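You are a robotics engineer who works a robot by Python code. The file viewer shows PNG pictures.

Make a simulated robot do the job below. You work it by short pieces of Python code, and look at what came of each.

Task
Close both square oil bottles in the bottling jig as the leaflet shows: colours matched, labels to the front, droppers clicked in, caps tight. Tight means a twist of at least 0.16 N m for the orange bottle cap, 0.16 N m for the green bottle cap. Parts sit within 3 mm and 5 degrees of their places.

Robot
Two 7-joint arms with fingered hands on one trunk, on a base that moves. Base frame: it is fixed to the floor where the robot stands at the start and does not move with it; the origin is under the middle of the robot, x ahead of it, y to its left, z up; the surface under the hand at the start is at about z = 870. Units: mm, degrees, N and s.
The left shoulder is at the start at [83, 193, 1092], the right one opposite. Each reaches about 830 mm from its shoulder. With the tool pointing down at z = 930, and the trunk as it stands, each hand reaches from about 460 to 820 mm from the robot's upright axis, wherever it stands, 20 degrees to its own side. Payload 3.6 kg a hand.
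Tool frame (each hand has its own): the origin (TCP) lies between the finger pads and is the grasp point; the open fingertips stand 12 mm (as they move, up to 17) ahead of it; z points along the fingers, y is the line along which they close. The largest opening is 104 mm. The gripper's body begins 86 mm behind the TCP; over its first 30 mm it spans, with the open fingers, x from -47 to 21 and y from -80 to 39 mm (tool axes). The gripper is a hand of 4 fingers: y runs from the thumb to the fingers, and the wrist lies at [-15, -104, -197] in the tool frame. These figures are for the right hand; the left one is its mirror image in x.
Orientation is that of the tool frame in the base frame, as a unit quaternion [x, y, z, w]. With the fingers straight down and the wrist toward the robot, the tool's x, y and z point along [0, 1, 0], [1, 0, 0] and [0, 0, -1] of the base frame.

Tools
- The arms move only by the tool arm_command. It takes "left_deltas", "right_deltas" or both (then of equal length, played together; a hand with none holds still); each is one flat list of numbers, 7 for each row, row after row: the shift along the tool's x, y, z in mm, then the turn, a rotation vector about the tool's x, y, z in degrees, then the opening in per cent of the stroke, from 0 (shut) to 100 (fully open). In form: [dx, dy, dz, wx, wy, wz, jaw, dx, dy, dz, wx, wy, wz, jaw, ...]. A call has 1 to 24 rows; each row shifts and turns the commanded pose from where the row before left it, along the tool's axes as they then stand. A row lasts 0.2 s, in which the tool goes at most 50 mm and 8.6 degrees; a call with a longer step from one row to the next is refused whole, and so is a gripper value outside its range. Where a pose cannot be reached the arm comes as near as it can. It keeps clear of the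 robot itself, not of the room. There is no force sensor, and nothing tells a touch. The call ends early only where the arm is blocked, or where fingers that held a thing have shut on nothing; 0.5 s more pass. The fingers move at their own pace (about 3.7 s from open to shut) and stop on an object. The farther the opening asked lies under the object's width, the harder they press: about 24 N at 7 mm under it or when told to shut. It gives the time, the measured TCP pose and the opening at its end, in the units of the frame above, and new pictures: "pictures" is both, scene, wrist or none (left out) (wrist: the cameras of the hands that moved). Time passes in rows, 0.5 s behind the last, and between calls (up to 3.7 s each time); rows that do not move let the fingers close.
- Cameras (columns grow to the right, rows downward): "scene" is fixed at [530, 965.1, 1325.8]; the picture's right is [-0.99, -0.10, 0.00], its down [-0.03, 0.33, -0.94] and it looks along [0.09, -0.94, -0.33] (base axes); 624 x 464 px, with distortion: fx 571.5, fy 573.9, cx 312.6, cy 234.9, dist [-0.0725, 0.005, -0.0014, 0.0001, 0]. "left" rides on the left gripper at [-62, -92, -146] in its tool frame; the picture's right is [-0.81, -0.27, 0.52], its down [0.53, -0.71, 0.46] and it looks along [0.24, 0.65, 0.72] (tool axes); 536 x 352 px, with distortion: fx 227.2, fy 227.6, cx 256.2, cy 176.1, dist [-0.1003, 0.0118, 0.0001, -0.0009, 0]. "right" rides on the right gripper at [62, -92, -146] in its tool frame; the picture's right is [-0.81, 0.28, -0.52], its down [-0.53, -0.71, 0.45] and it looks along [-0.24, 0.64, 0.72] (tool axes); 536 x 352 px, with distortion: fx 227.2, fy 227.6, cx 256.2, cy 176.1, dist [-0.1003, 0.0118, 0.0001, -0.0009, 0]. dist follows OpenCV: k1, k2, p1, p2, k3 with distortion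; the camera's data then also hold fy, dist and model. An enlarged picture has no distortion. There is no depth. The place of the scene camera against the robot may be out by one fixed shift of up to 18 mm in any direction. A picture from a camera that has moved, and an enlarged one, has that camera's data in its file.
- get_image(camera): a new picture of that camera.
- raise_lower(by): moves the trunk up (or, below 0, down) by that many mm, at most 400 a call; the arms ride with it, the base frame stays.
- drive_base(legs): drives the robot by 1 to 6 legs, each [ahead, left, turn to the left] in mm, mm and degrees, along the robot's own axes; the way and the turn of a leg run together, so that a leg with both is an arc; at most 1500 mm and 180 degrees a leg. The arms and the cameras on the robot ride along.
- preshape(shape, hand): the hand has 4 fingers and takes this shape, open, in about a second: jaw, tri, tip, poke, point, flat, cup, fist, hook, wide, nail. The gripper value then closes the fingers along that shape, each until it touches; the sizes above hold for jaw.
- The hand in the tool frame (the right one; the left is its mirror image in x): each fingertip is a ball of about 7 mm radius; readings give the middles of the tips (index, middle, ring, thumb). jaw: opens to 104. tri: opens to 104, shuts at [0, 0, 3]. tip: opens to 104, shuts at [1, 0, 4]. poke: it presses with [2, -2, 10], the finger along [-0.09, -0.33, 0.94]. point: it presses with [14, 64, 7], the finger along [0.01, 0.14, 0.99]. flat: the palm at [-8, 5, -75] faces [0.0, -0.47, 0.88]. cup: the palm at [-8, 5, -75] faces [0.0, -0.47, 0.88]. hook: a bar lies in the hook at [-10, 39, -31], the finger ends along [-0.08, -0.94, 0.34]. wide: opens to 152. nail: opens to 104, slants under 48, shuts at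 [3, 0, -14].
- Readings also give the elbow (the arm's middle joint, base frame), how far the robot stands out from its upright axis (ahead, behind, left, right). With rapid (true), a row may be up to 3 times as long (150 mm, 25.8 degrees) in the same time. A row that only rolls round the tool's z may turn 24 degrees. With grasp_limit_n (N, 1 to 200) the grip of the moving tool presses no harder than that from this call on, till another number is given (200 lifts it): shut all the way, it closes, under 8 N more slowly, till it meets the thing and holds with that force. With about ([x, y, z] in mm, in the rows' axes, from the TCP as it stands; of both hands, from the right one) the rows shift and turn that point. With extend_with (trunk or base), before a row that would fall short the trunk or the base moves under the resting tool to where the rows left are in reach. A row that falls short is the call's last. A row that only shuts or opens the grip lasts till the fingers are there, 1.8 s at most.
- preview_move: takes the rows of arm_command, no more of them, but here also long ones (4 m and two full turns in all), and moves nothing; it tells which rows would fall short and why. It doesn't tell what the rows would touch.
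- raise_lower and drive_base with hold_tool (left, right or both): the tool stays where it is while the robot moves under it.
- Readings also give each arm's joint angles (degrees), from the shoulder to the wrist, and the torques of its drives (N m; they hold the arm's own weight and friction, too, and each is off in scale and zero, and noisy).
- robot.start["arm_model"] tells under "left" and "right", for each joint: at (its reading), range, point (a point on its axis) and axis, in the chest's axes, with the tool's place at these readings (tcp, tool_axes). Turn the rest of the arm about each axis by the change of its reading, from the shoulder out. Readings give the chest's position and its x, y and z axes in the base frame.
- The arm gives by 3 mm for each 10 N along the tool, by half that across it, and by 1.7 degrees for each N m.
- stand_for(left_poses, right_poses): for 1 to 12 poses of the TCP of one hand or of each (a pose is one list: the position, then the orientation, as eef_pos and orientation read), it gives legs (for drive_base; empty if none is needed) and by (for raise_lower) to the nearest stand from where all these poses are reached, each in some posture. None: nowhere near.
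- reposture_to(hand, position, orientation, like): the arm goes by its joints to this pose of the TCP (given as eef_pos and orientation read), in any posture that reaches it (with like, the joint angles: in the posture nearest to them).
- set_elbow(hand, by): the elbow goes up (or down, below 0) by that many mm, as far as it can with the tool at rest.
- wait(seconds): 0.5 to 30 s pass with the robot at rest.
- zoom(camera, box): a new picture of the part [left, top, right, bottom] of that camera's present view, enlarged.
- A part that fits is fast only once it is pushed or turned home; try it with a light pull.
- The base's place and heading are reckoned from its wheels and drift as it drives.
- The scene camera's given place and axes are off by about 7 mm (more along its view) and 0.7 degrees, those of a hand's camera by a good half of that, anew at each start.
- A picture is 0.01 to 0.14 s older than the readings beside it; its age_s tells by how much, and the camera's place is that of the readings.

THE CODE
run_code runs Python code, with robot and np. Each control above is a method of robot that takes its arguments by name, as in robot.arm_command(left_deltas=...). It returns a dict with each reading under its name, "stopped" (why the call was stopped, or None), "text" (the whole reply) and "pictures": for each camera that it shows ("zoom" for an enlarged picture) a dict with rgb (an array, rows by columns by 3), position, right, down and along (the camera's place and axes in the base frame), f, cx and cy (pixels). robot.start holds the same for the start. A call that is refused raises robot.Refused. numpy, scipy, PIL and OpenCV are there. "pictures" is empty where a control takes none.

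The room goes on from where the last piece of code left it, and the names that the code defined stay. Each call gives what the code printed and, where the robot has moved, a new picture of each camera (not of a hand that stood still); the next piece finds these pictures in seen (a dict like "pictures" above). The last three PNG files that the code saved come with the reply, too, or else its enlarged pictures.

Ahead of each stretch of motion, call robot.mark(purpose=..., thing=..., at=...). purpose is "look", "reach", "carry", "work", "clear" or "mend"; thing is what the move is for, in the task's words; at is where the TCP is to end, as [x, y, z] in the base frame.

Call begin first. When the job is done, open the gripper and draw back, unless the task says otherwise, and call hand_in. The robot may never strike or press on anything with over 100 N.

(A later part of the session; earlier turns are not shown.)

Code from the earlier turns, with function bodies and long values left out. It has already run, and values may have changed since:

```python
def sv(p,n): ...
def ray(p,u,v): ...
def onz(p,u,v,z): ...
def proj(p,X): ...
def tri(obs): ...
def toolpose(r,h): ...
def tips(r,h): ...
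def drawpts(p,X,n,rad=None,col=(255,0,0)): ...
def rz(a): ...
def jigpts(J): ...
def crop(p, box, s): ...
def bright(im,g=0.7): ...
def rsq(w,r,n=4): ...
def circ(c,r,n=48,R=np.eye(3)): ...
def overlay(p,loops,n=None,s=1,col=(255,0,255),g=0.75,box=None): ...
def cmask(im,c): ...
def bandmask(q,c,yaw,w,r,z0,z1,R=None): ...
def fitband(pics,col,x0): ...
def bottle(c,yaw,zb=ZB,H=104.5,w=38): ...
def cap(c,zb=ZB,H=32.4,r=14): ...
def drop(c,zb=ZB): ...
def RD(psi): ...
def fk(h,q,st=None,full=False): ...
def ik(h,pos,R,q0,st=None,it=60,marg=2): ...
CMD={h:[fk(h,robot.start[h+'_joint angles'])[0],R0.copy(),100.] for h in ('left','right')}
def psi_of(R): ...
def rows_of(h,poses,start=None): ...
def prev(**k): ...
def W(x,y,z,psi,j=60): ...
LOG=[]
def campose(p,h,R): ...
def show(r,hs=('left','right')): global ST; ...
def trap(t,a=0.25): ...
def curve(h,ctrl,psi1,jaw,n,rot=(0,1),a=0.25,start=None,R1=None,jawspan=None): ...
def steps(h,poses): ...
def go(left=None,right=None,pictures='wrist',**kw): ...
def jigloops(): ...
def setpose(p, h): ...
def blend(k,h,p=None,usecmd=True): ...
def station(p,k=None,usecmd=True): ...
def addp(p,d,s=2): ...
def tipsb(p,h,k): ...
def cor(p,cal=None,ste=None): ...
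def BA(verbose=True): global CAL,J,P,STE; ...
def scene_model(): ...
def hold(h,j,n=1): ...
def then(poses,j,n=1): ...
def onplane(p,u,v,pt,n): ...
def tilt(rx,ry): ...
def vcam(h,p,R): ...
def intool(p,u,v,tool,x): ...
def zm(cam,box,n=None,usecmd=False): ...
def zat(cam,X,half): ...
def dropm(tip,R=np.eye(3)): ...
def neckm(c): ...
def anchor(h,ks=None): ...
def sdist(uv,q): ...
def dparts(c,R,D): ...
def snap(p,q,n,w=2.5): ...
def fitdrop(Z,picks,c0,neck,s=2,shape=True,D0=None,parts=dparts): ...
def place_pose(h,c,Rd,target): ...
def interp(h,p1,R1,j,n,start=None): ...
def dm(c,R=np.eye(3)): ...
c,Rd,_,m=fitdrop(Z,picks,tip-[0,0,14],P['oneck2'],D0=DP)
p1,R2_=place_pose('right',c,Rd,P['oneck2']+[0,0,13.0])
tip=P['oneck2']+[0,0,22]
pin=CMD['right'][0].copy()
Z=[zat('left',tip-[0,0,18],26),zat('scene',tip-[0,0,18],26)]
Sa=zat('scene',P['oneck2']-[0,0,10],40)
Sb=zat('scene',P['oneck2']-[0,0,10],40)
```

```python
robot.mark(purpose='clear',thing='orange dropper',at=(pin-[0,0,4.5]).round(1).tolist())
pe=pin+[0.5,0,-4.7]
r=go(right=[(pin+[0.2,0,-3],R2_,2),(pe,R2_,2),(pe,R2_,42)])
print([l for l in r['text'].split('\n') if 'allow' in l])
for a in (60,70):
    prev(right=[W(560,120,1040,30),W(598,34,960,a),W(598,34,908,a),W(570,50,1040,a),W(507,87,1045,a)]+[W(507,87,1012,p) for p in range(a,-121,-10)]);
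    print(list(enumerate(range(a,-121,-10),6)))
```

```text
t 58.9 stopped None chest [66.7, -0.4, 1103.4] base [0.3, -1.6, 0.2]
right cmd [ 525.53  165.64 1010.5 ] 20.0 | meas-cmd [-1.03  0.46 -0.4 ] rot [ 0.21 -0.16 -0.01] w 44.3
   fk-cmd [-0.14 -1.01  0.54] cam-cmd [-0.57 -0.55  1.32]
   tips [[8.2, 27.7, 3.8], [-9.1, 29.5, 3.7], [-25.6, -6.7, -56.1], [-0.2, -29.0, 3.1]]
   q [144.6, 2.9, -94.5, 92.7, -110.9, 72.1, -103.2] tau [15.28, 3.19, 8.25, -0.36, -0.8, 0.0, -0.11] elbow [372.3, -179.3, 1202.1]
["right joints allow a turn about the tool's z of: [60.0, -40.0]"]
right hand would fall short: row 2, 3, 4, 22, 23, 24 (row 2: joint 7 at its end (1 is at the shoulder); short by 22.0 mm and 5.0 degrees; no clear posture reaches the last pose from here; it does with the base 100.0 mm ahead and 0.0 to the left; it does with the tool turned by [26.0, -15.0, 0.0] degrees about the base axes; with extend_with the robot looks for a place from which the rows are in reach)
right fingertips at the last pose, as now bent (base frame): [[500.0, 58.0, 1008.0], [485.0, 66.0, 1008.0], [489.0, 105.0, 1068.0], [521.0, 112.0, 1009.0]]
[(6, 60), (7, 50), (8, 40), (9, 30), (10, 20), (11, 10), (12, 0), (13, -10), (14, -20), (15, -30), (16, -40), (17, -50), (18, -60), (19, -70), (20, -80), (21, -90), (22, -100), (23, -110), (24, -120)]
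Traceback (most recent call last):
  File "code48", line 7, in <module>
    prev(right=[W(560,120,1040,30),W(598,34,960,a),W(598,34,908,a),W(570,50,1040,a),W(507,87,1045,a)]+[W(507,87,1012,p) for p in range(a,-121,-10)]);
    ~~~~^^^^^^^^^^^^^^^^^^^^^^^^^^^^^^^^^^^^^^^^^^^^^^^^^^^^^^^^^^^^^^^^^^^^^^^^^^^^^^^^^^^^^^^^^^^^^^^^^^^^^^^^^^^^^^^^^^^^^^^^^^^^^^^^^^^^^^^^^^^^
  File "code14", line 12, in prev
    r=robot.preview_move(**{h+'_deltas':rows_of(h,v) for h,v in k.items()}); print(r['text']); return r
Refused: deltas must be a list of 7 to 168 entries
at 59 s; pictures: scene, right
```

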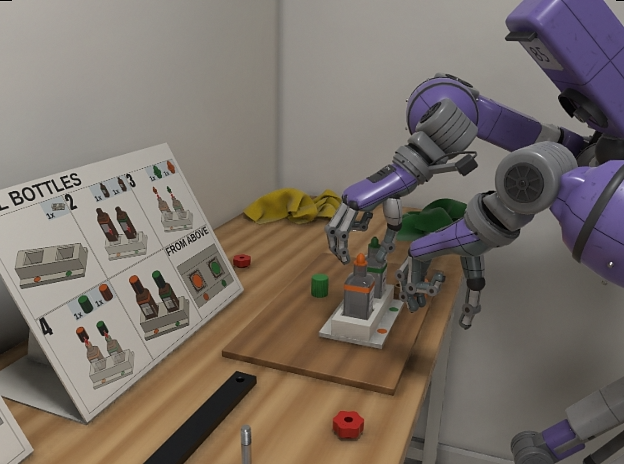

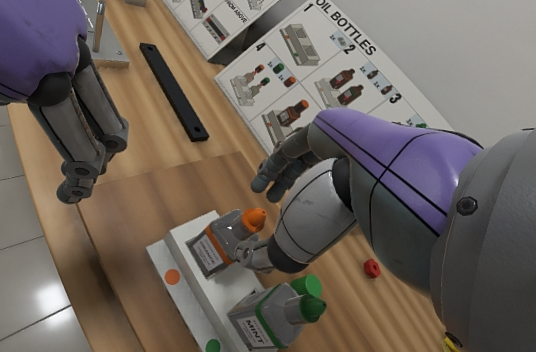

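```python
def handsph(h,j):
    w=j*1.04; s=1 if h=='right' else -1
    L=[(0,-(w/2+7),3,9),(0,-(w/2+16),-15,11),(0,-(w/4+28),-45,14),(0,-30,-75,22),(-33,45,-28,11),(-28,15,-35,10),(-25,-7,-55,8),(62,-92,-146,22),(-12,10,-90,32),(-15,-50,-130,38)]
    for x in (1,-1): L+=[(8.7*x,w/2+7,4,8),(9*x,w/2+17,-9,9),(11*x,w/3+38,-28,11),(13*x,45,-65,12)]
    L=np.array(L,float);L[:,0]*=s;return L
OBS={'gbody':(P['gneck2'],26,972),'gnoz':(P['gneck2'],10.5,1015),'obody':(P['oneck2'],26,972),'onoz':(P['oneck2'],10.5,1015),'gcap':(P['gcap'],14.5,916.5),'ocap':(P['ocap'],14.5,916.5),'ring1':(P['ring1'],12,895.5),'ring2':(P['ring2'],12,895.5)}
def clear(h,poses,extra=None,skip=()):
    out={};last=CMD[h]
    for ps in poses:
        for u in (0.33,0.67,1):
            p=last[0]+(ps[0]-last[0])*u;R=ps[1] if u>0.5 else last[1]
            L=handsph(h,ps[2]); 
            if extra is not None: L=np.r_[L,extra]
            X=p+L[:,:3]@R.T
            for k,(c,r_,zt) in OBS.items():
                if k in skip: continue
                d=np.hypot(np.maximum(np.linalg.norm(X[:,:2]-c[:2],axis=1)-r_,0),np.maximum(X[:,2]-zt,0))-L[:,3]
                out[k]=min(out.get(k,1e9),round(float(d.min()),1))
            Y=np.abs((X-[J[0],J[1],0])@rz(J[2]))-[30,80,918.3]
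            out['jig']=min(out.get('jig',1e9),round(float((np.linalg.norm(np.maximum(Y,0),axis=1)-L[:,3]).min()),1))
        last=ps
    return out
gc=np.r_[P['gcap'][:2],908.7]-0.9*RD(35)[:,1]
pr=curve('right',[pe+[5,-10,60],gc+[15,50,150],gc+[0,0,90],gc],35,42,13,rot=(0.2,0.8))
cl=clear('right',pr);print(steps('right',pr),cl,[p.round().tolist() for p,_,_ in pr])
rr=prev(right=pr)
if 'short' not in rr['text'] and min(cl.values())>3:
    robot.mark(purpose='reach',thing='green bottle cap',at=gc.round(1).tolist())
    r=go(right=pr)
    Z=[zat('right',P['gcap']-[0,0,10],40),zat('scene',P['gcap']-[0,0,10],40)]
    for z,n in zip(Z,'abc'): overlay(z,cap(P['gcap'],883.4,33,14.4),n,1.5)
```

```text
(np.float64(26.5), np.float64(2.38)) {'gbody': 45.7, 'gnoz': 26.6, 'obody': 24.8, 'onoz': 9.6, 'gcap': 6.0, 'ocap': 119.2, 'ring1': 93.7, 'ring2': 127.7, 'jig': 39.0} [[526.0, 165.0, 1014.0], [529.0, 161.0, 1026.0], [539.0, 150.0, 1039.0], [555.0, 131.0, 1046.0], [571.0, 110.0, 1043.0], [583.0, 89.0, 1033.0], [592.0, 70.0, 1016.0], [596.0, 55.0, 995.0], [598.0, 44.0, 971.0], [598.0, 37.0, 945.0], [598.0, 35.0, 925.0], [598.0, 34.0, 913.0], [598.0, 34.0, 909.0]]
every row is in reach
right fingertips at the last pose, as now bent (base frame): [[616.0, 56.0, 905.0], [626.0, 43.0, 905.0], [606.0, 9.0, 965.0], [574.0, 17.0, 906.0]]
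t 61.8 stopped None chest [66.7, -0.4, 1103.4] base [0.3, -1.6, 0.2]
right cmd [597.59  34.01 908.7 ] 35.0 | meas-cmd [ 1.11 -0.91 -0.3 ] rot [-0.1   0.05 -0.03] w 44.3
   fk-cmd [ 0.36 -1.04  0.26] cam-cmd [-0.6   0.26  1.79]
   tips [[8.2, 27.7, 3.8], [-9.1, 29.5, 3.7], [-24.3, -6.8, -54.1], [-0.2, -29.0, 3.1]]
   q [130.0, 23.4, -97.0, 90.4, -106.1, 55.3, -140.9] tau [17.61, 1.28, 8.91, 1.64, -0.58, -0.22, -0.04] elbow [384.4, -290.9, 1124.2]
at 62 s; pictures: scene, right, a.png, b.png
```

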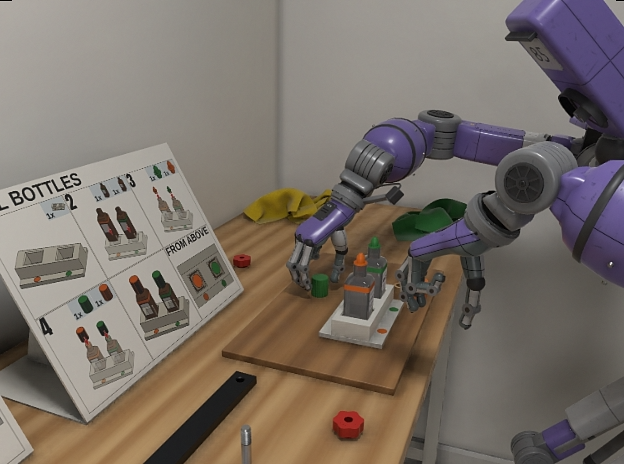

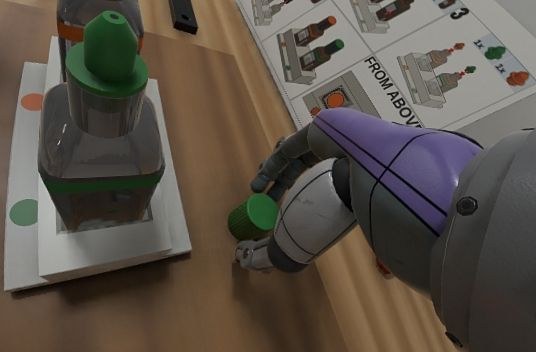

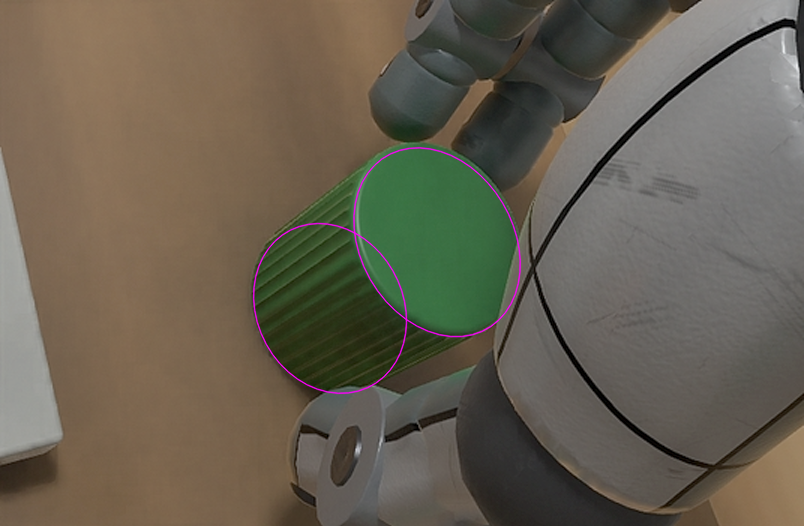

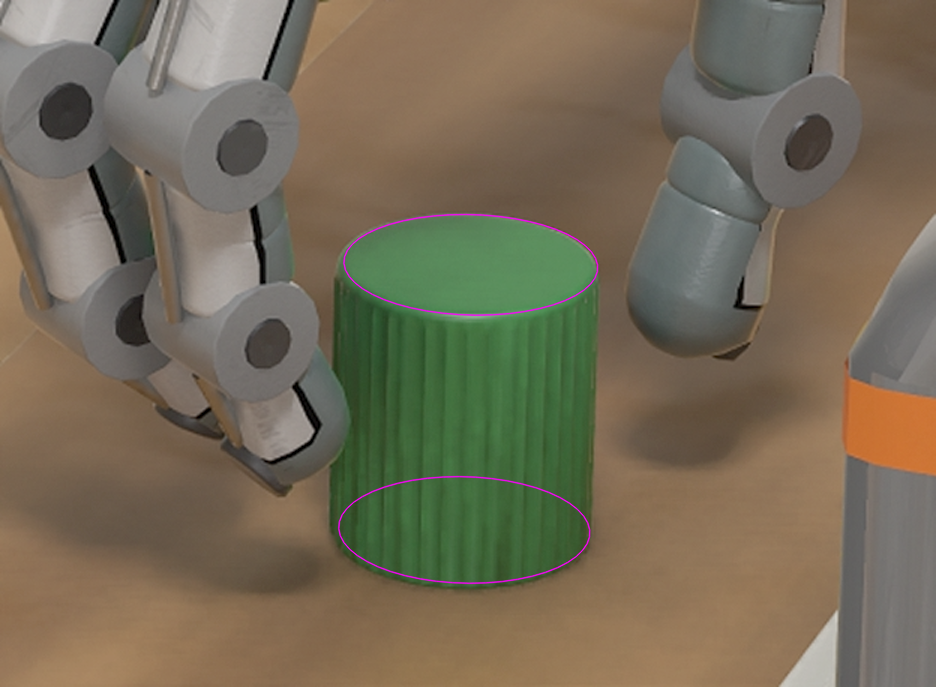

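```python
Zg=[zat('right',P['gneck2']+[0,0,8],22),zat('left',P['gneck2']+[0,0,8],22),zat('scene',P['gneck2']+[0,0,8],22)]
p0=gc+[0,0.8,0]
r=go(right=[(p0,RD(35),36),(p0,RD(35),18)],grasp_limit_n=15)
Z=[zat('right',P['gcap']-[0,0,10],40),zat('scene',P['gcap']-[0,0,10],40)]
for z,n in zip(Z,'ab'): overlay(z,cap(P['gcap']+[.4,0,0],883.4,33,15),n,1.5)
ims=[overlay(z,dm(P['gneck2']+[0,0,1.9])[:2]) for z in Zg]
sv(np.hstack([im[:351] for im in ims]),'c')
```

```text
t 63.7 stopped None chest [66.7, -0.4, 1103.4] base [0.3, -1.6, 0.2]
right cmd [597.59  34.81 908.7 ] 35.0 | meas-cmd [-0.09  0.29 -0.1 ] rot [-0.1   0.05 -0.03] w 23.2
   fk-cmd [ 0.85 -1.4   0.39] cam-cmd [-0.7  -0.74  0.89]
   tips [[9.1, 18.6, 4.2], [-9.2, 18.9, 4.1], [-25.3, -7.1, -60.1], [0.1, -16.0, 2.2]]
   q [130.0, 23.3, -97.0, 90.3, -106.2, 55.3, -140.8] tau [17.4, 0.87, 9.11, 1.1, -0.54, -0.19, -0.07] elbow [381.7, -291.3, 1125.5]
at 64 s; pictures: scene, right, a.png, b.png, c.png
```

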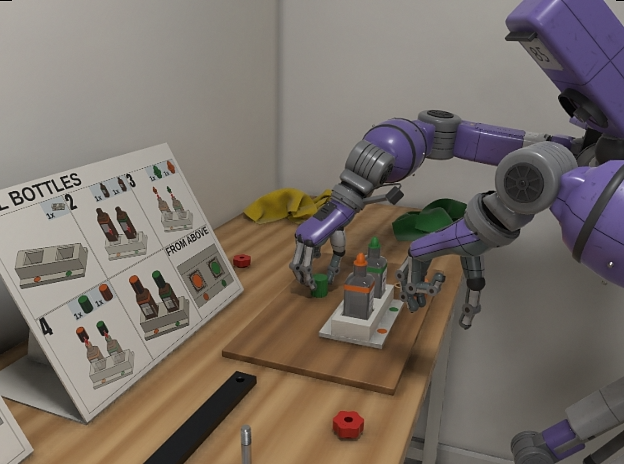

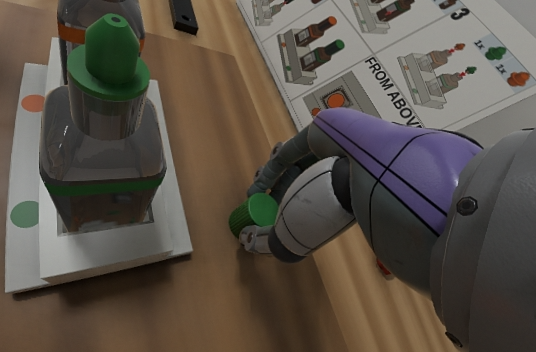

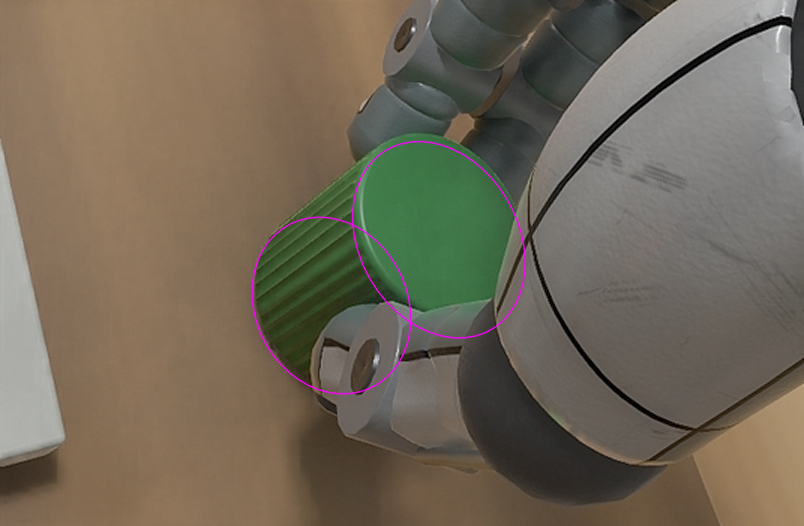

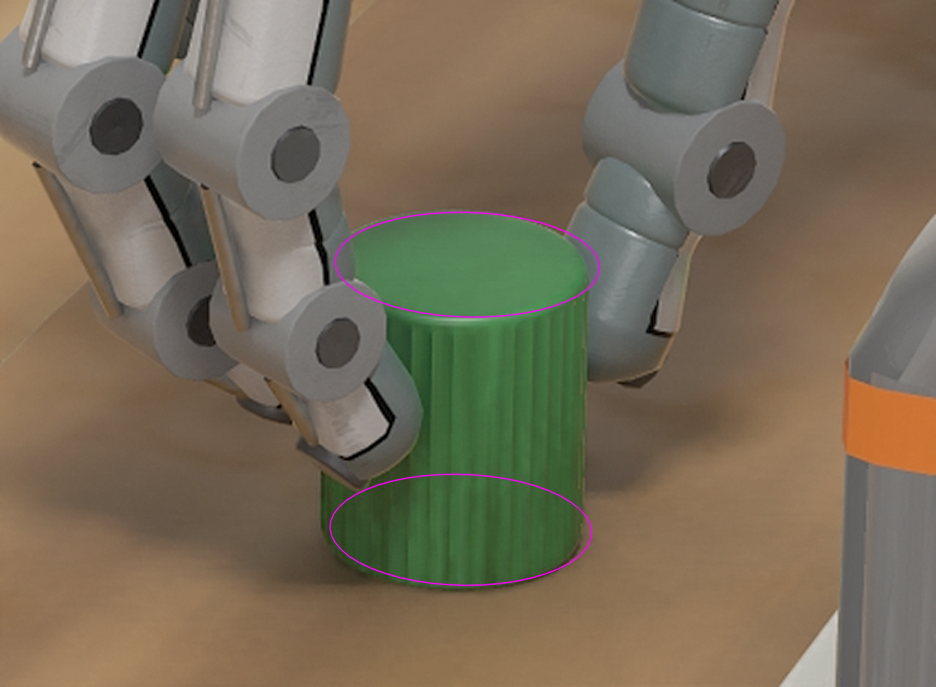

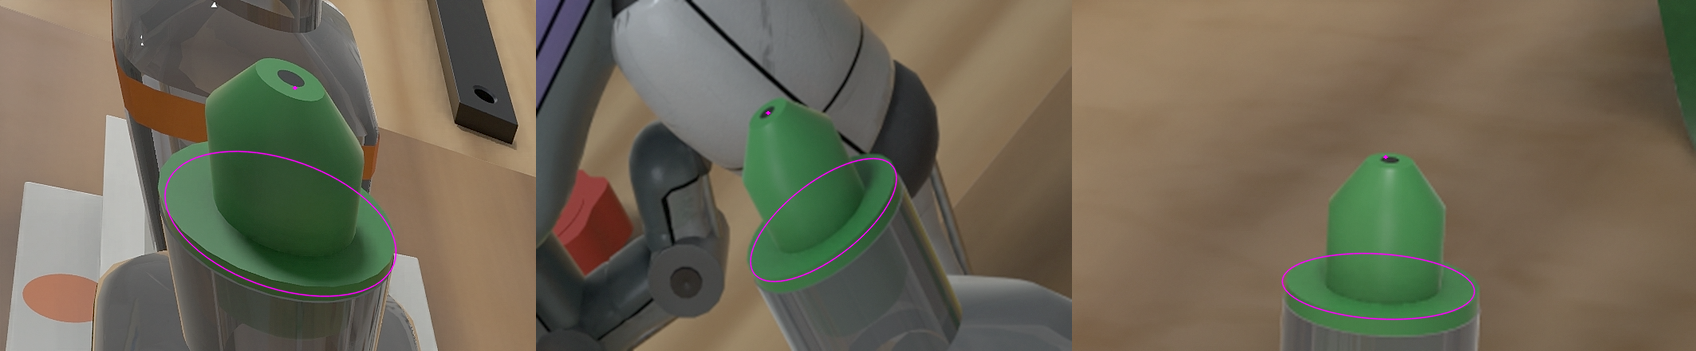

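```python
GN=np.array([507.0,87.5,998.2])
gch=np.r_[GN[:2],1048]-RD(58)@[0.3,2.3,0]
p0=CMD['right'][0]
pr=curve('right',[p0+[0,0,140],gch+[15,-10,35],gch],58,18,11,rot=(0.3,0.95))
pr=pr[:-1]+[(gch-[0,0,d],RD(58),18) for d in (3,10,16,19)]
capx=np.array([[0,2,12,15]])
cl=clear('right',pr[:-3],capx);print(steps('right',pr),cl,[p.round().tolist() for p,_,_ in pr])
rr=prev(right=pr)
if 'short' not in rr['text'] and min(cl.values())>1:
    robot.mark(purpose='carry',thing='green bottle cap',at=np.r_[gch[:2],1013].round(1).tolist())
    r=go(right=pr)
    Z=[zat(cm,GN+[0,0,10],36) for cm in ('right','left','scene')]
    for z,n in zip(Z,'abc'): overlay(z,[],n,2)
```

```text
(np.float64(26.1), np.float64(3.66)) {'gbody': 46.0, 'gnoz': 3.0, 'obody': 67.2, 'onoz': 50.3, 'gcap': -15.0, 'ocap': 125.4, 'ring1': 104.8, 'ring2': 139.5, 'jig': 44.3} [[598.0, 35.0, 913.0], [597.0, 35.0, 928.0], [595.0, 36.0, 951.0], [590.0, 39.0, 976.0], [583.0, 43.0, 1001.0], [572.0, 48.0, 1024.0], [557.0, 56.0, 1044.0], [538.0, 67.0, 1058.0], [518.0, 78.0, 1060.0], [508.0, 84.0, 1052.0], [506.0, 85.0, 1045.0], [506.0, 85.0, 1038.0], [506.0, 85.0, 1032.0], [506.0, 85.0, 1029.0]]
every row is in reach
right fingertips at the last pose, as now bent (base frame): [[508.0, 106.0, 1025.0], [523.0, 96.0, 1025.0], [523.0, 66.0, 1089.0], [497.0, 71.0, 1027.0]]
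at 64 s; pictures: scene
```

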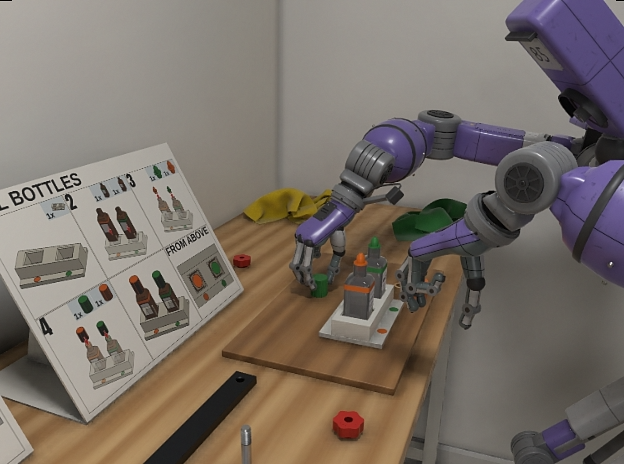

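```python
OBS.pop('gcap')
robot.mark(purpose='carry',thing='green bottle cap',at=np.r_[gch[:2],1013].round(1).tolist())
r=go(right=pr)
Z=[zat(cm,GN+[0,0,10],36) for cm in ('right','left','scene')]
for z,n in zip(Z,'abc'): overlay(z,[],n,2)
```

```text
t 67.0 stopped None chest [66.7, -0.4, 1103.3] base [0.3, -1.6, 0.2]
right cmd [ 506.04   85.39 1029.  ] 58.0 | meas-cmd [-0.24 -0.79 -0.9 ] rot [-0.19  0.17 -0.27] w 23.1
   fk-cmd [-0.47 -0.97 -0.16] cam-cmd [-1.14  0.42  0.65]
   tips [[8.3, 18.3, 4.2], [-9.2, 18.9, 4.1], [-25.1, -4.6, -66.2], [0.1, -16.0, 2.2]]
   q [139.5, 21.7, -86.1, 96.9, -86.2, 63.3, -158.7] tau [15.36, 1.51, 8.62, 0.33, -0.49, -0.31, -0.05] elbow [372.1, -280.8, 1179.8]
at 67 s; pictures: scene, right, a.png, b.png, c.png
```

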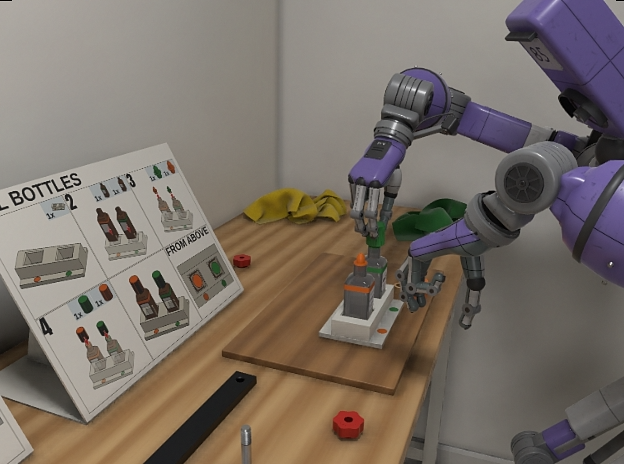

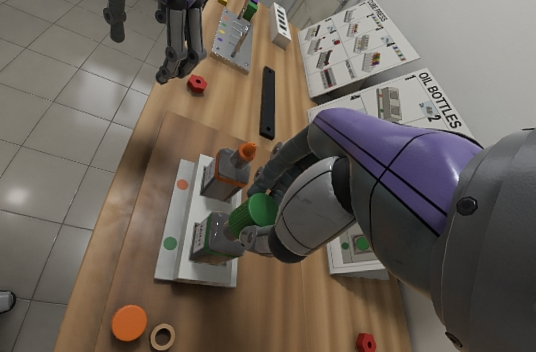

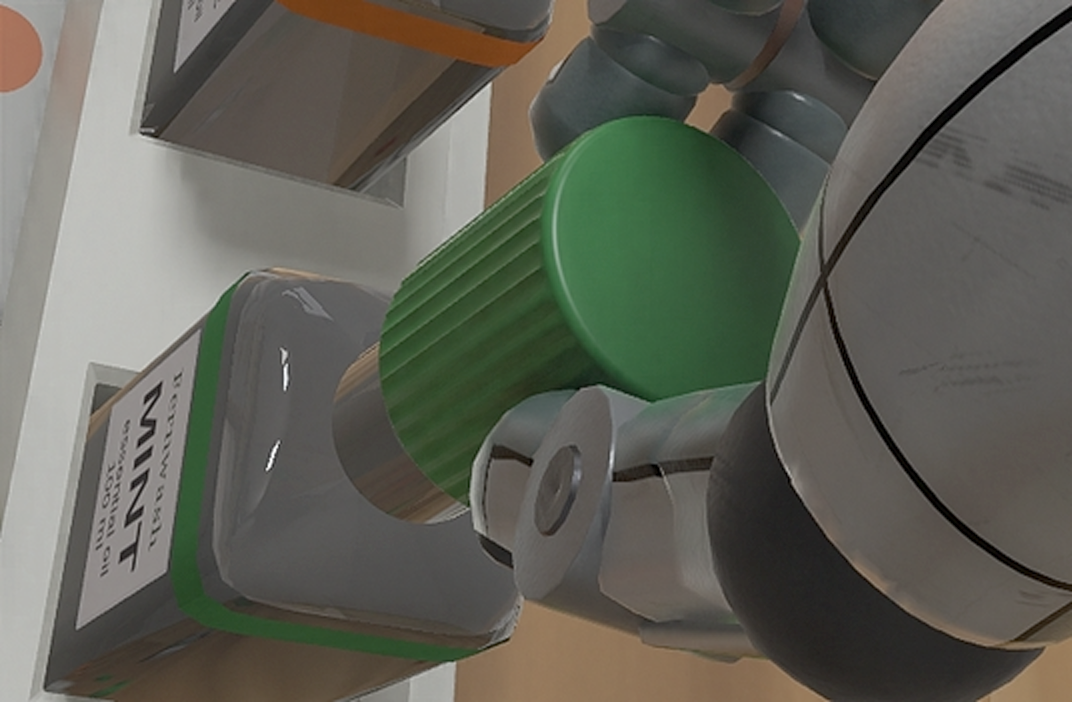

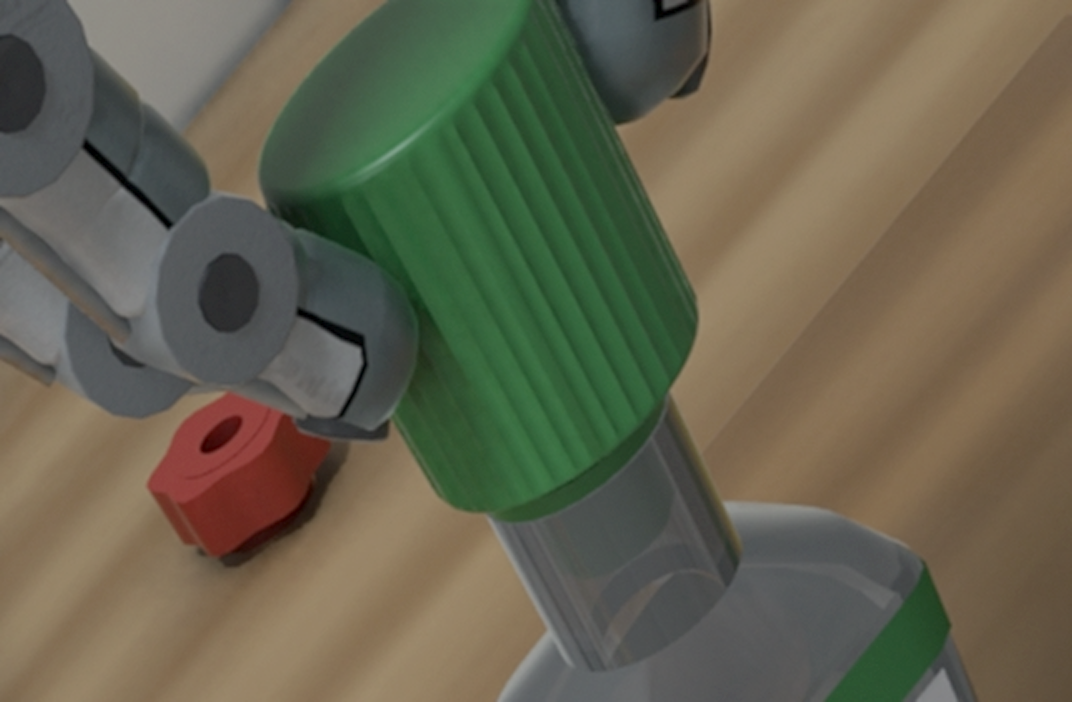

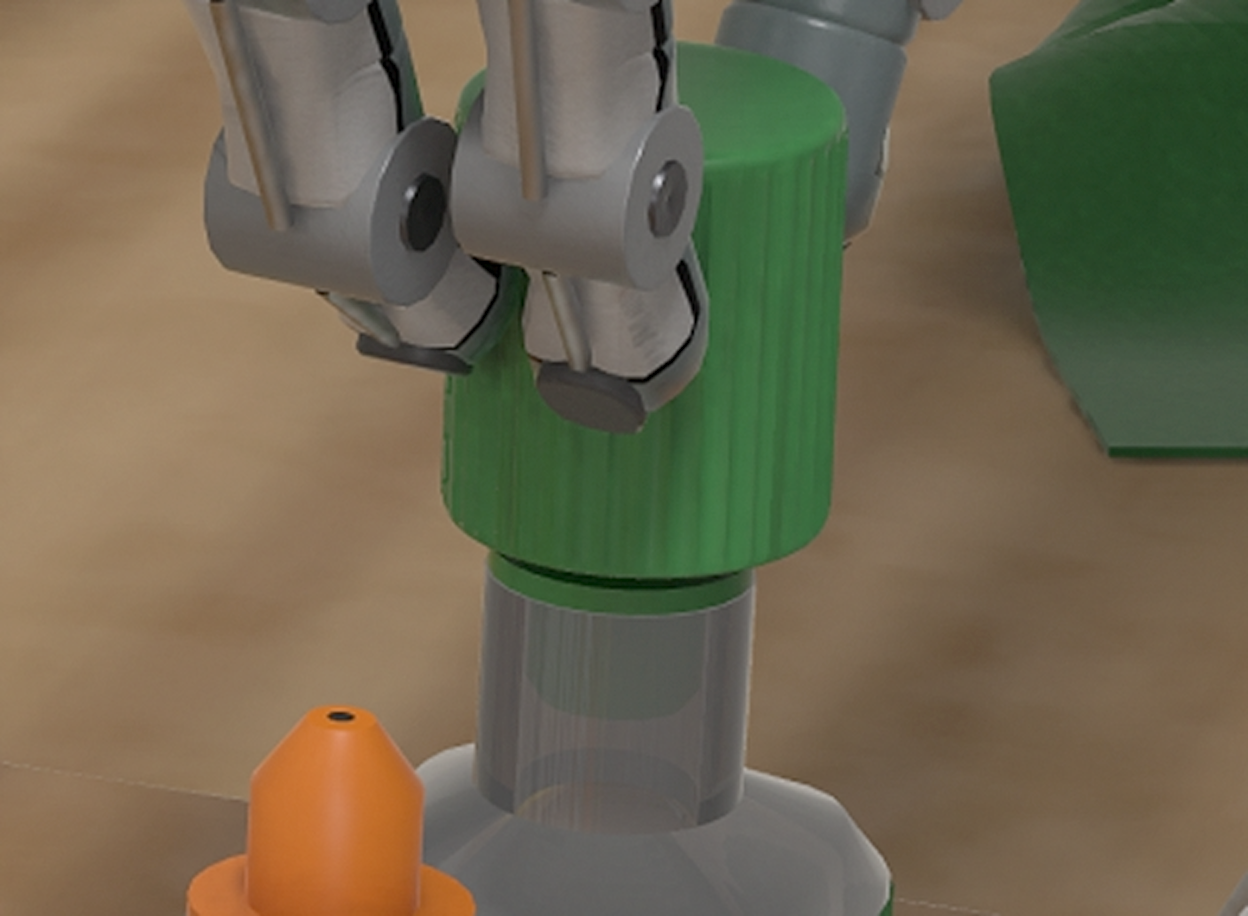

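```python
CP0=dict(r=15.0,H=33.2,rn=10.5,ri=7.)
def cparts(c,R,D):
    C=lambda z,r:circ(c+R@[0,0,z],r,72,R)
    return dict(hull=np.r_[C(0,D['r']),C(D['H']-1,D['r']),C(D['H'],D['r']-0.8)])
picks=[dict(hull=[(380,355),(390,305),(420,265),(480,213),(540,167),(600,127),(650,116),(720,140),(770,190),(390,420),(420,470),(455,498)],nh=[(332,420),(342,375),(365,352),(345,470),(385,510),(430,523)]),
dict(hull=[(260,170),(290,95),(350,30),(400,430),(430,482),(470,511),(540,497),(610,453),(680,375),(698,315),(680,262),(640,178)],no=[(540,518),(600,486),(650,437)],nh=[(510,555),(550,622),(600,670),(670,640),(720,595),(690,440),(725,510)]),
dict(hull=[(443,420),(442,490),(470,538),(540,568),(640,579),(740,571),(810,545),(832,480),(840,300),(846,150),(820,85),(760,54),(700,43)],no=[(540,601),(620,613),(700,606)],nh=[(482,640),(476,740),(752,640),(746,740),(620,833),(520,817),(710,822)])]
c,Rd,CP,m=fitdrop(Z,picks,GN+[0,0,5],GN,D0=CP0,parts=cparts)
t,Rm=blend(len(LOG)-1,'right',Z[0],False)
print('axis',Rd[:,2]);print('in cmd tool',CMD['right'][1].T@Rd[:,2],CMD['right'][1].T@(c-CMD['right'][0]),'in measured tool',Rm.T@Rd[:,2],Rm.T@(c-t))
for z,n in zip(Z,'abc'): overlay(z,[m['hull'][:72],m['hull'][144:],m['no']],n,1)
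```

```text
cost 30.6 73 c-neck [-0.65 -0.94  4.92] tilt [-1.69  0.5 ] sd [0.09 0.16 0.1  0.4  0.25] off [ 0.16  0.22 -0.06 -0.57  0.25 -0.23]
{'r': 15.02, 'H': 33.39, 'rn': 10.37, 'ri': 7.0}
axis [0.01 0.03 1.  ]
in cmd tool [ 0.01  0.03 -1.  ] [ 0.35  1.15 25.88] in measured tool [ 0.01  0.02 -1.  ] [ 0.28  2.12 25.75]
at 67 s; pictures: a.png, b.png, c.png
```

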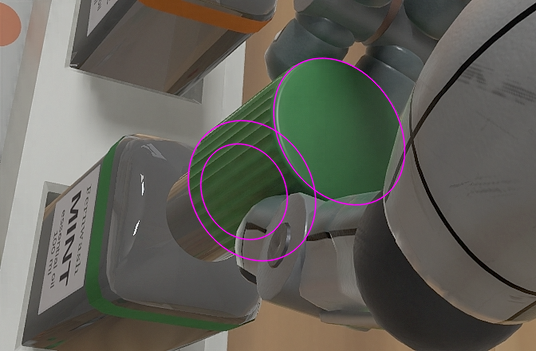

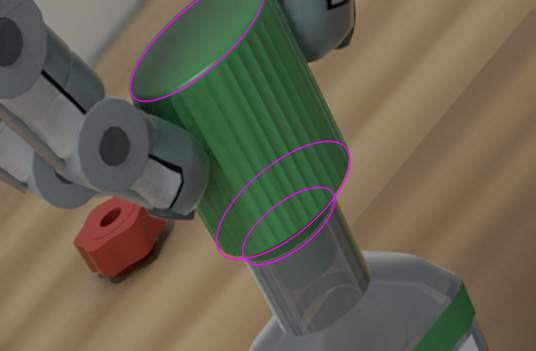

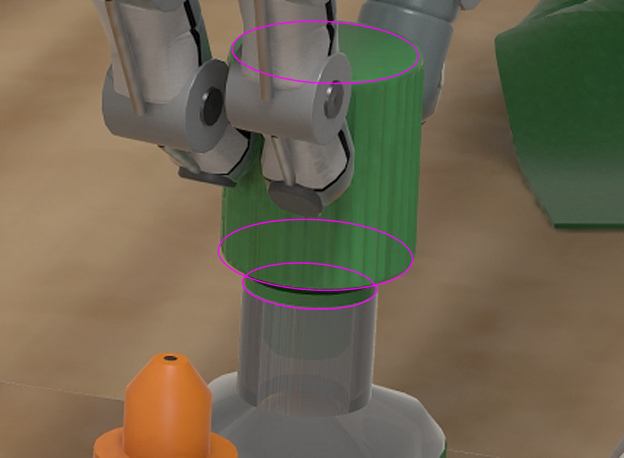

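```python
p1,R3_=place_pose('right',c,Rd,GN+[0,0,3.6])
r=go(right=interp('right',p1,R3_,18,2)+[(p1-[0,0,d],R3_,18) for d in (1.5,4,7,10,12,13.6)])
Z=[zat(cm,GN+[0,0,5],36) for cm in ('left','scene')]
for z,n in zip(Z,'abc'): overlay(z,cap(GN,GN[2]-10,33.3,15),n,1.5)
```

```text
t 68.8 stopped None chest [66.5, -0.4, 1103.4] base [0.3, -1.6, 0.2]
right cmd [ 506.46   85.57 1014.03] 58.0 | meas-cmd [-0.66  1.43  0.37] rot [ 0.12 -0.26  0.06] w 23.1
   fk-cmd [-0.11  0.31  2.82] cam-cmd [-0.57  0.37  2.82]
   tips [[8.3, 18.3, 4.2], [-9.2, 18.9, 4.1], [-25.1, -4.6, -66.2], [0.1, -16.0, 2.2]]
   q [137.5, 23.2, -86.4, 99.3, -88.9, 60.1, -157.9] tau [13.95, 0.94, 7.31, 0.82, -0.39, 0.0, -0.11] elbow [368.7, -288.8, 1168.6]
at 69 s; pictures: scene, right, a.png, b.png
```

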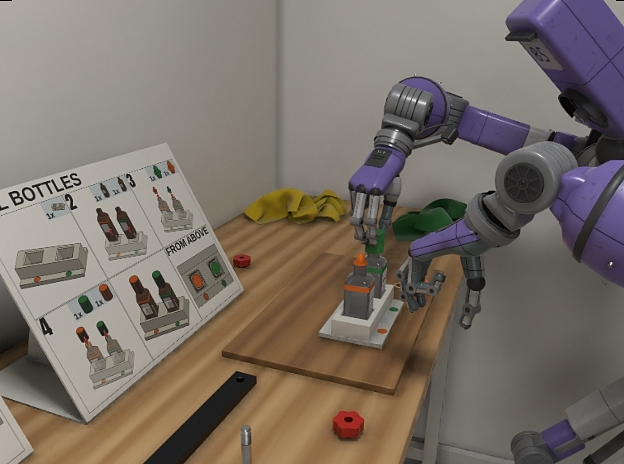

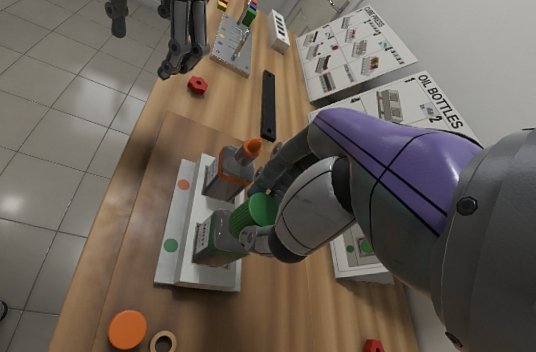

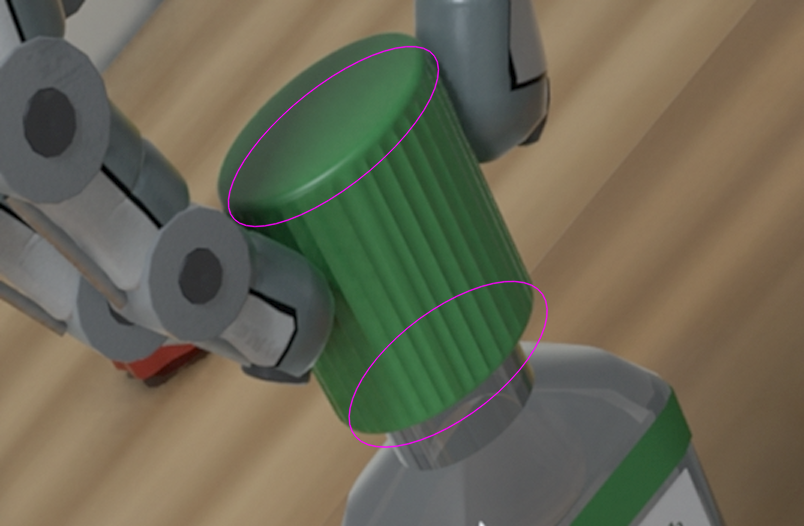

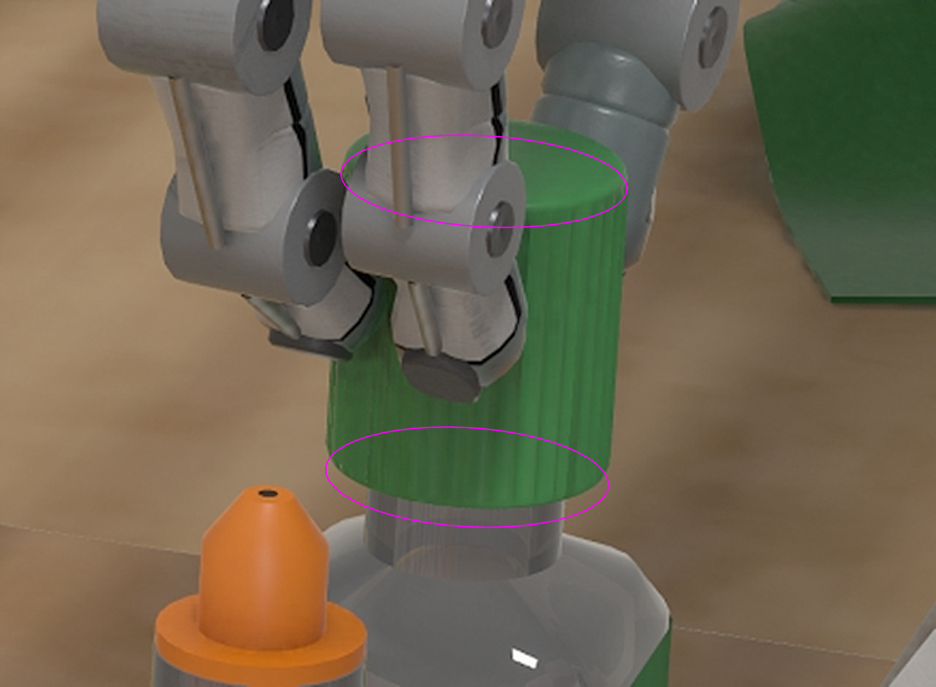

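```python
def twist(h,ax,ang,dz,j,n=None,start=None):
    p,R,_=start or CMD[h]; ax=np.r_[ax[:2],0]
    n=n or max(2,int(np.ceil(abs(ang)/8.45))+1)
    w=np.ones(n); w[0]=w[-1]=0.5; u=np.cumsum(w)/w.sum()
    return [(ax+rz(ang*s)@(p-ax)+[0,0,dz*s],rz(ang*s)@R,j) for s in u]
AX=CMD['right'][0]+CMD['right'][1]@[0.3,1.8,25.8];print(AX)
SG=[zat('scene',GN+[0,0,0],30)];RG=[zm('right',[215,180,295,250])]
pr=twist('right',AX,-143,-0.9,18)
rr=prev(right=pr);print(len(pr),steps('right',pr),clear('right',pr,skip=('gnoz',)))
if 'short' not in rr['text']:
    robot.mark(purpose='work',thing='green bottle cap',at=pr[-1][0].round(1).tolist())
    r=go(right=pr)
    SG.append(zat('scene',GN,30));RG.append(zm('right',[215,180,295,250]))
    sv(np.hstack([overlay(z,cap(GN,GN[2]-8,33.3,15)) for z in SG[-2:]]),'a')
    sv(np.hstack([overlay(z,[]) for z in RG[-2:]]),'b')
    overlay(zat('left',GN+[0,0,-20],70),cap(GN,GN[2]-8,33.3,15)+jigloops(),'c',1.5)
```

```text
[507.39  88.02 988.3 ]
every row is in reach
right fingertips at the last pose, as now bent (base frame): [[517.0, 72.0, 1009.0], [500.0, 71.0, 1009.0], [481.0, 94.0, 1078.0], [505.0, 107.0, 1010.0]]
18 (np.float64(0.4), np.float64(8.41)) {'gbody': 28.7, 'obody': 43.7, 'onoz': 28.6, 'ocap': 110.0, 'ring1': 125.5, 'ring2': 165.6, 'jig': 82.4}
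t 72.7 stopped None chest [66.5, -0.6, 1103.6] base [0.3, -1.6, 0.2]
right cmd [ 506.65   90.52 1013.13] -85.0 | meas-cmd [ 0.95 -1.52  0.47] rot [ 0.08 -0.25 -0.07] w 23.7
   fk-cmd [ 0.69 -0.77  0.96] cam-cmd [0.38 0.42 2.47]
   tips [[8.3, 18.3, 4.2], [-9.5, 18.6, 3.4], [-25.1, -4.6, -66.2], [0.1, -16.6, 2.6]]
   q [153.0, -22.5, -115.3, 49.6, -67.1, 115.5, -35.7] tau [12.57, 4.37, 4.01, -1.1, -0.3, 0.18, -0.17] elbow [332.1, -47.6, 1219.5]
at 73 s; pictures: scene, right, a.png, b.png, c.png
```

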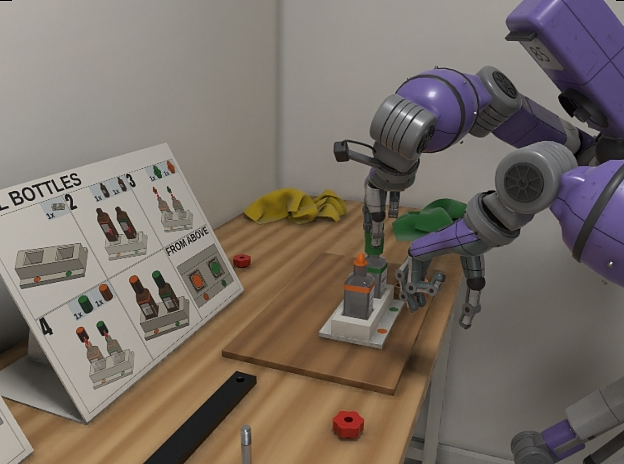

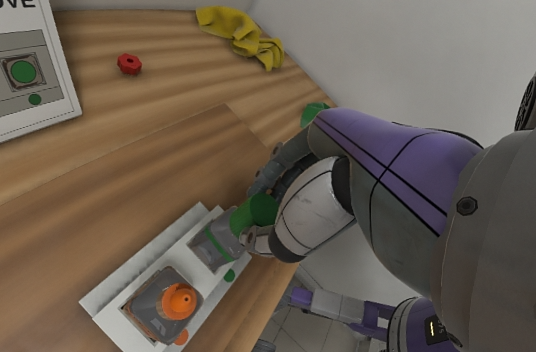

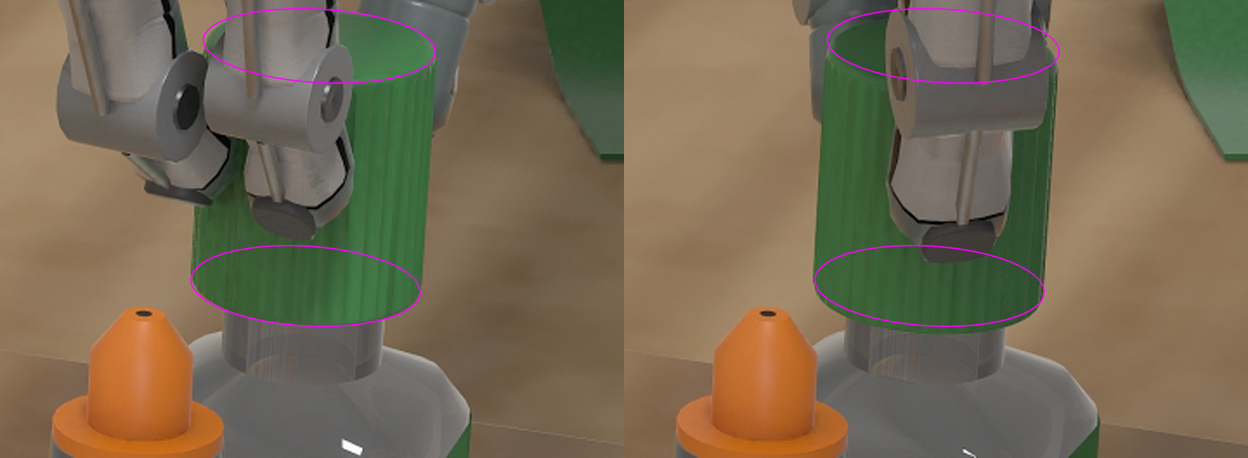

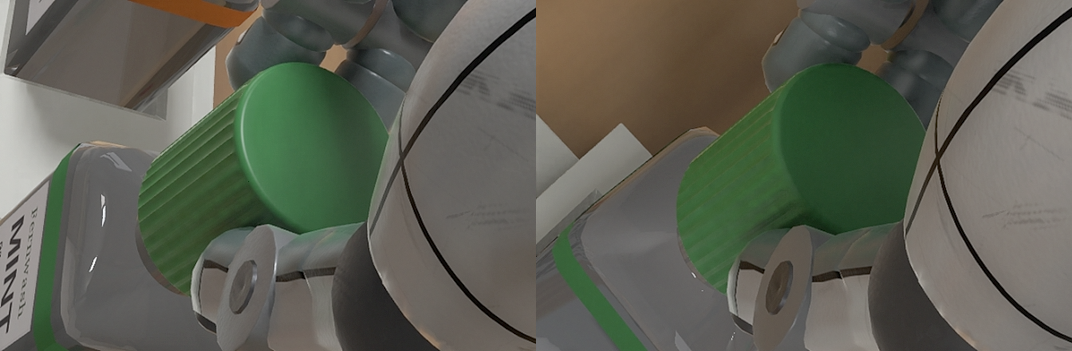

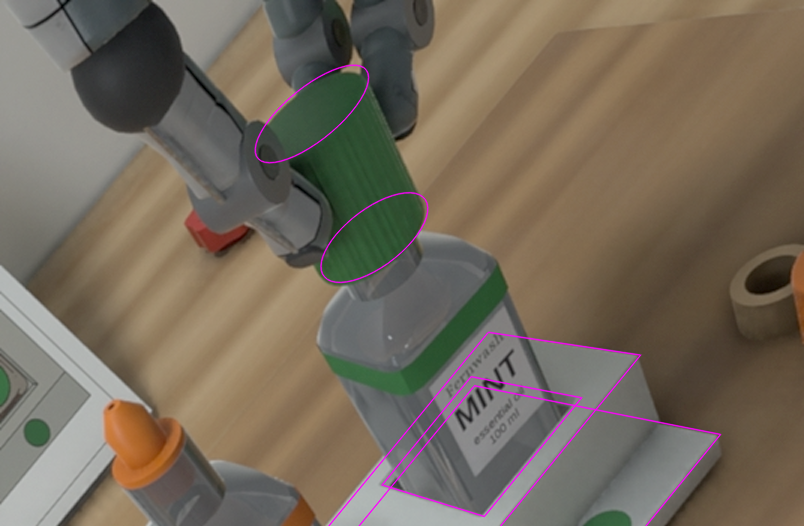

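```python
def stroke_report(h,N,SL,RL,other):
    SL.append(zat('scene',N,30));RL.append(zm(h,[215,180,295,250] if h=='right' else [217,180,297,250]))
    sv(np.hstack([overlay(z,cap(N,N[2]-8,33.3,15)) for z in SL[-2:]]),'a')
    sv(np.hstack([overlay(z,[]) for z in RL[-2:]]),'b')
    overlay(zat(other,N+[0,0,-20],70),cap(N,N[2]-8,33.3,15)+jigloops(),'c',1.5)
AX=AX+[0,-0.2,0]
up=[(CMD['right'][0]+[0,0,0.8],CMD['right'][1],18)]
pr=then(up,38); pr+=twist('right',AX,143,0,38,start=pr[-1]); pr=then(pr,18)
r=go(right=pr)
stroke_report('right',GN,SG,RG,'left')
```

```text
t 79.1 stopped None chest [66.3, 0.5, 1102.2] base [0.3, -1.6, 0.2]
right cmd [ 506.34   85.21 1013.93] 58.0 | meas-cmd [-0.04  1.19  0.27] rot [-0.02 -0.33 -0.42] w 23.5
   fk-cmd [-0.16  0.97 -0.9 ] cam-cmd [-0.17  0.73  0.33]
   tips [[7.1, 17.9, 3.9], [-9.0, 18.0, 3.7], [-25.1, -6.8, -60.6], [0.3, -18.8, 2.7]]
   q [137.1, 23.2, -86.2, 99.6, -89.8, 60.5, -157.0] tau [16.19, 0.99, 8.75, 0.46, -0.4, -0.18, -0.12] elbow [372.5, -290.4, 1164.7]
at 79 s; pictures: scene, right, a.png, b.png, c.png
```

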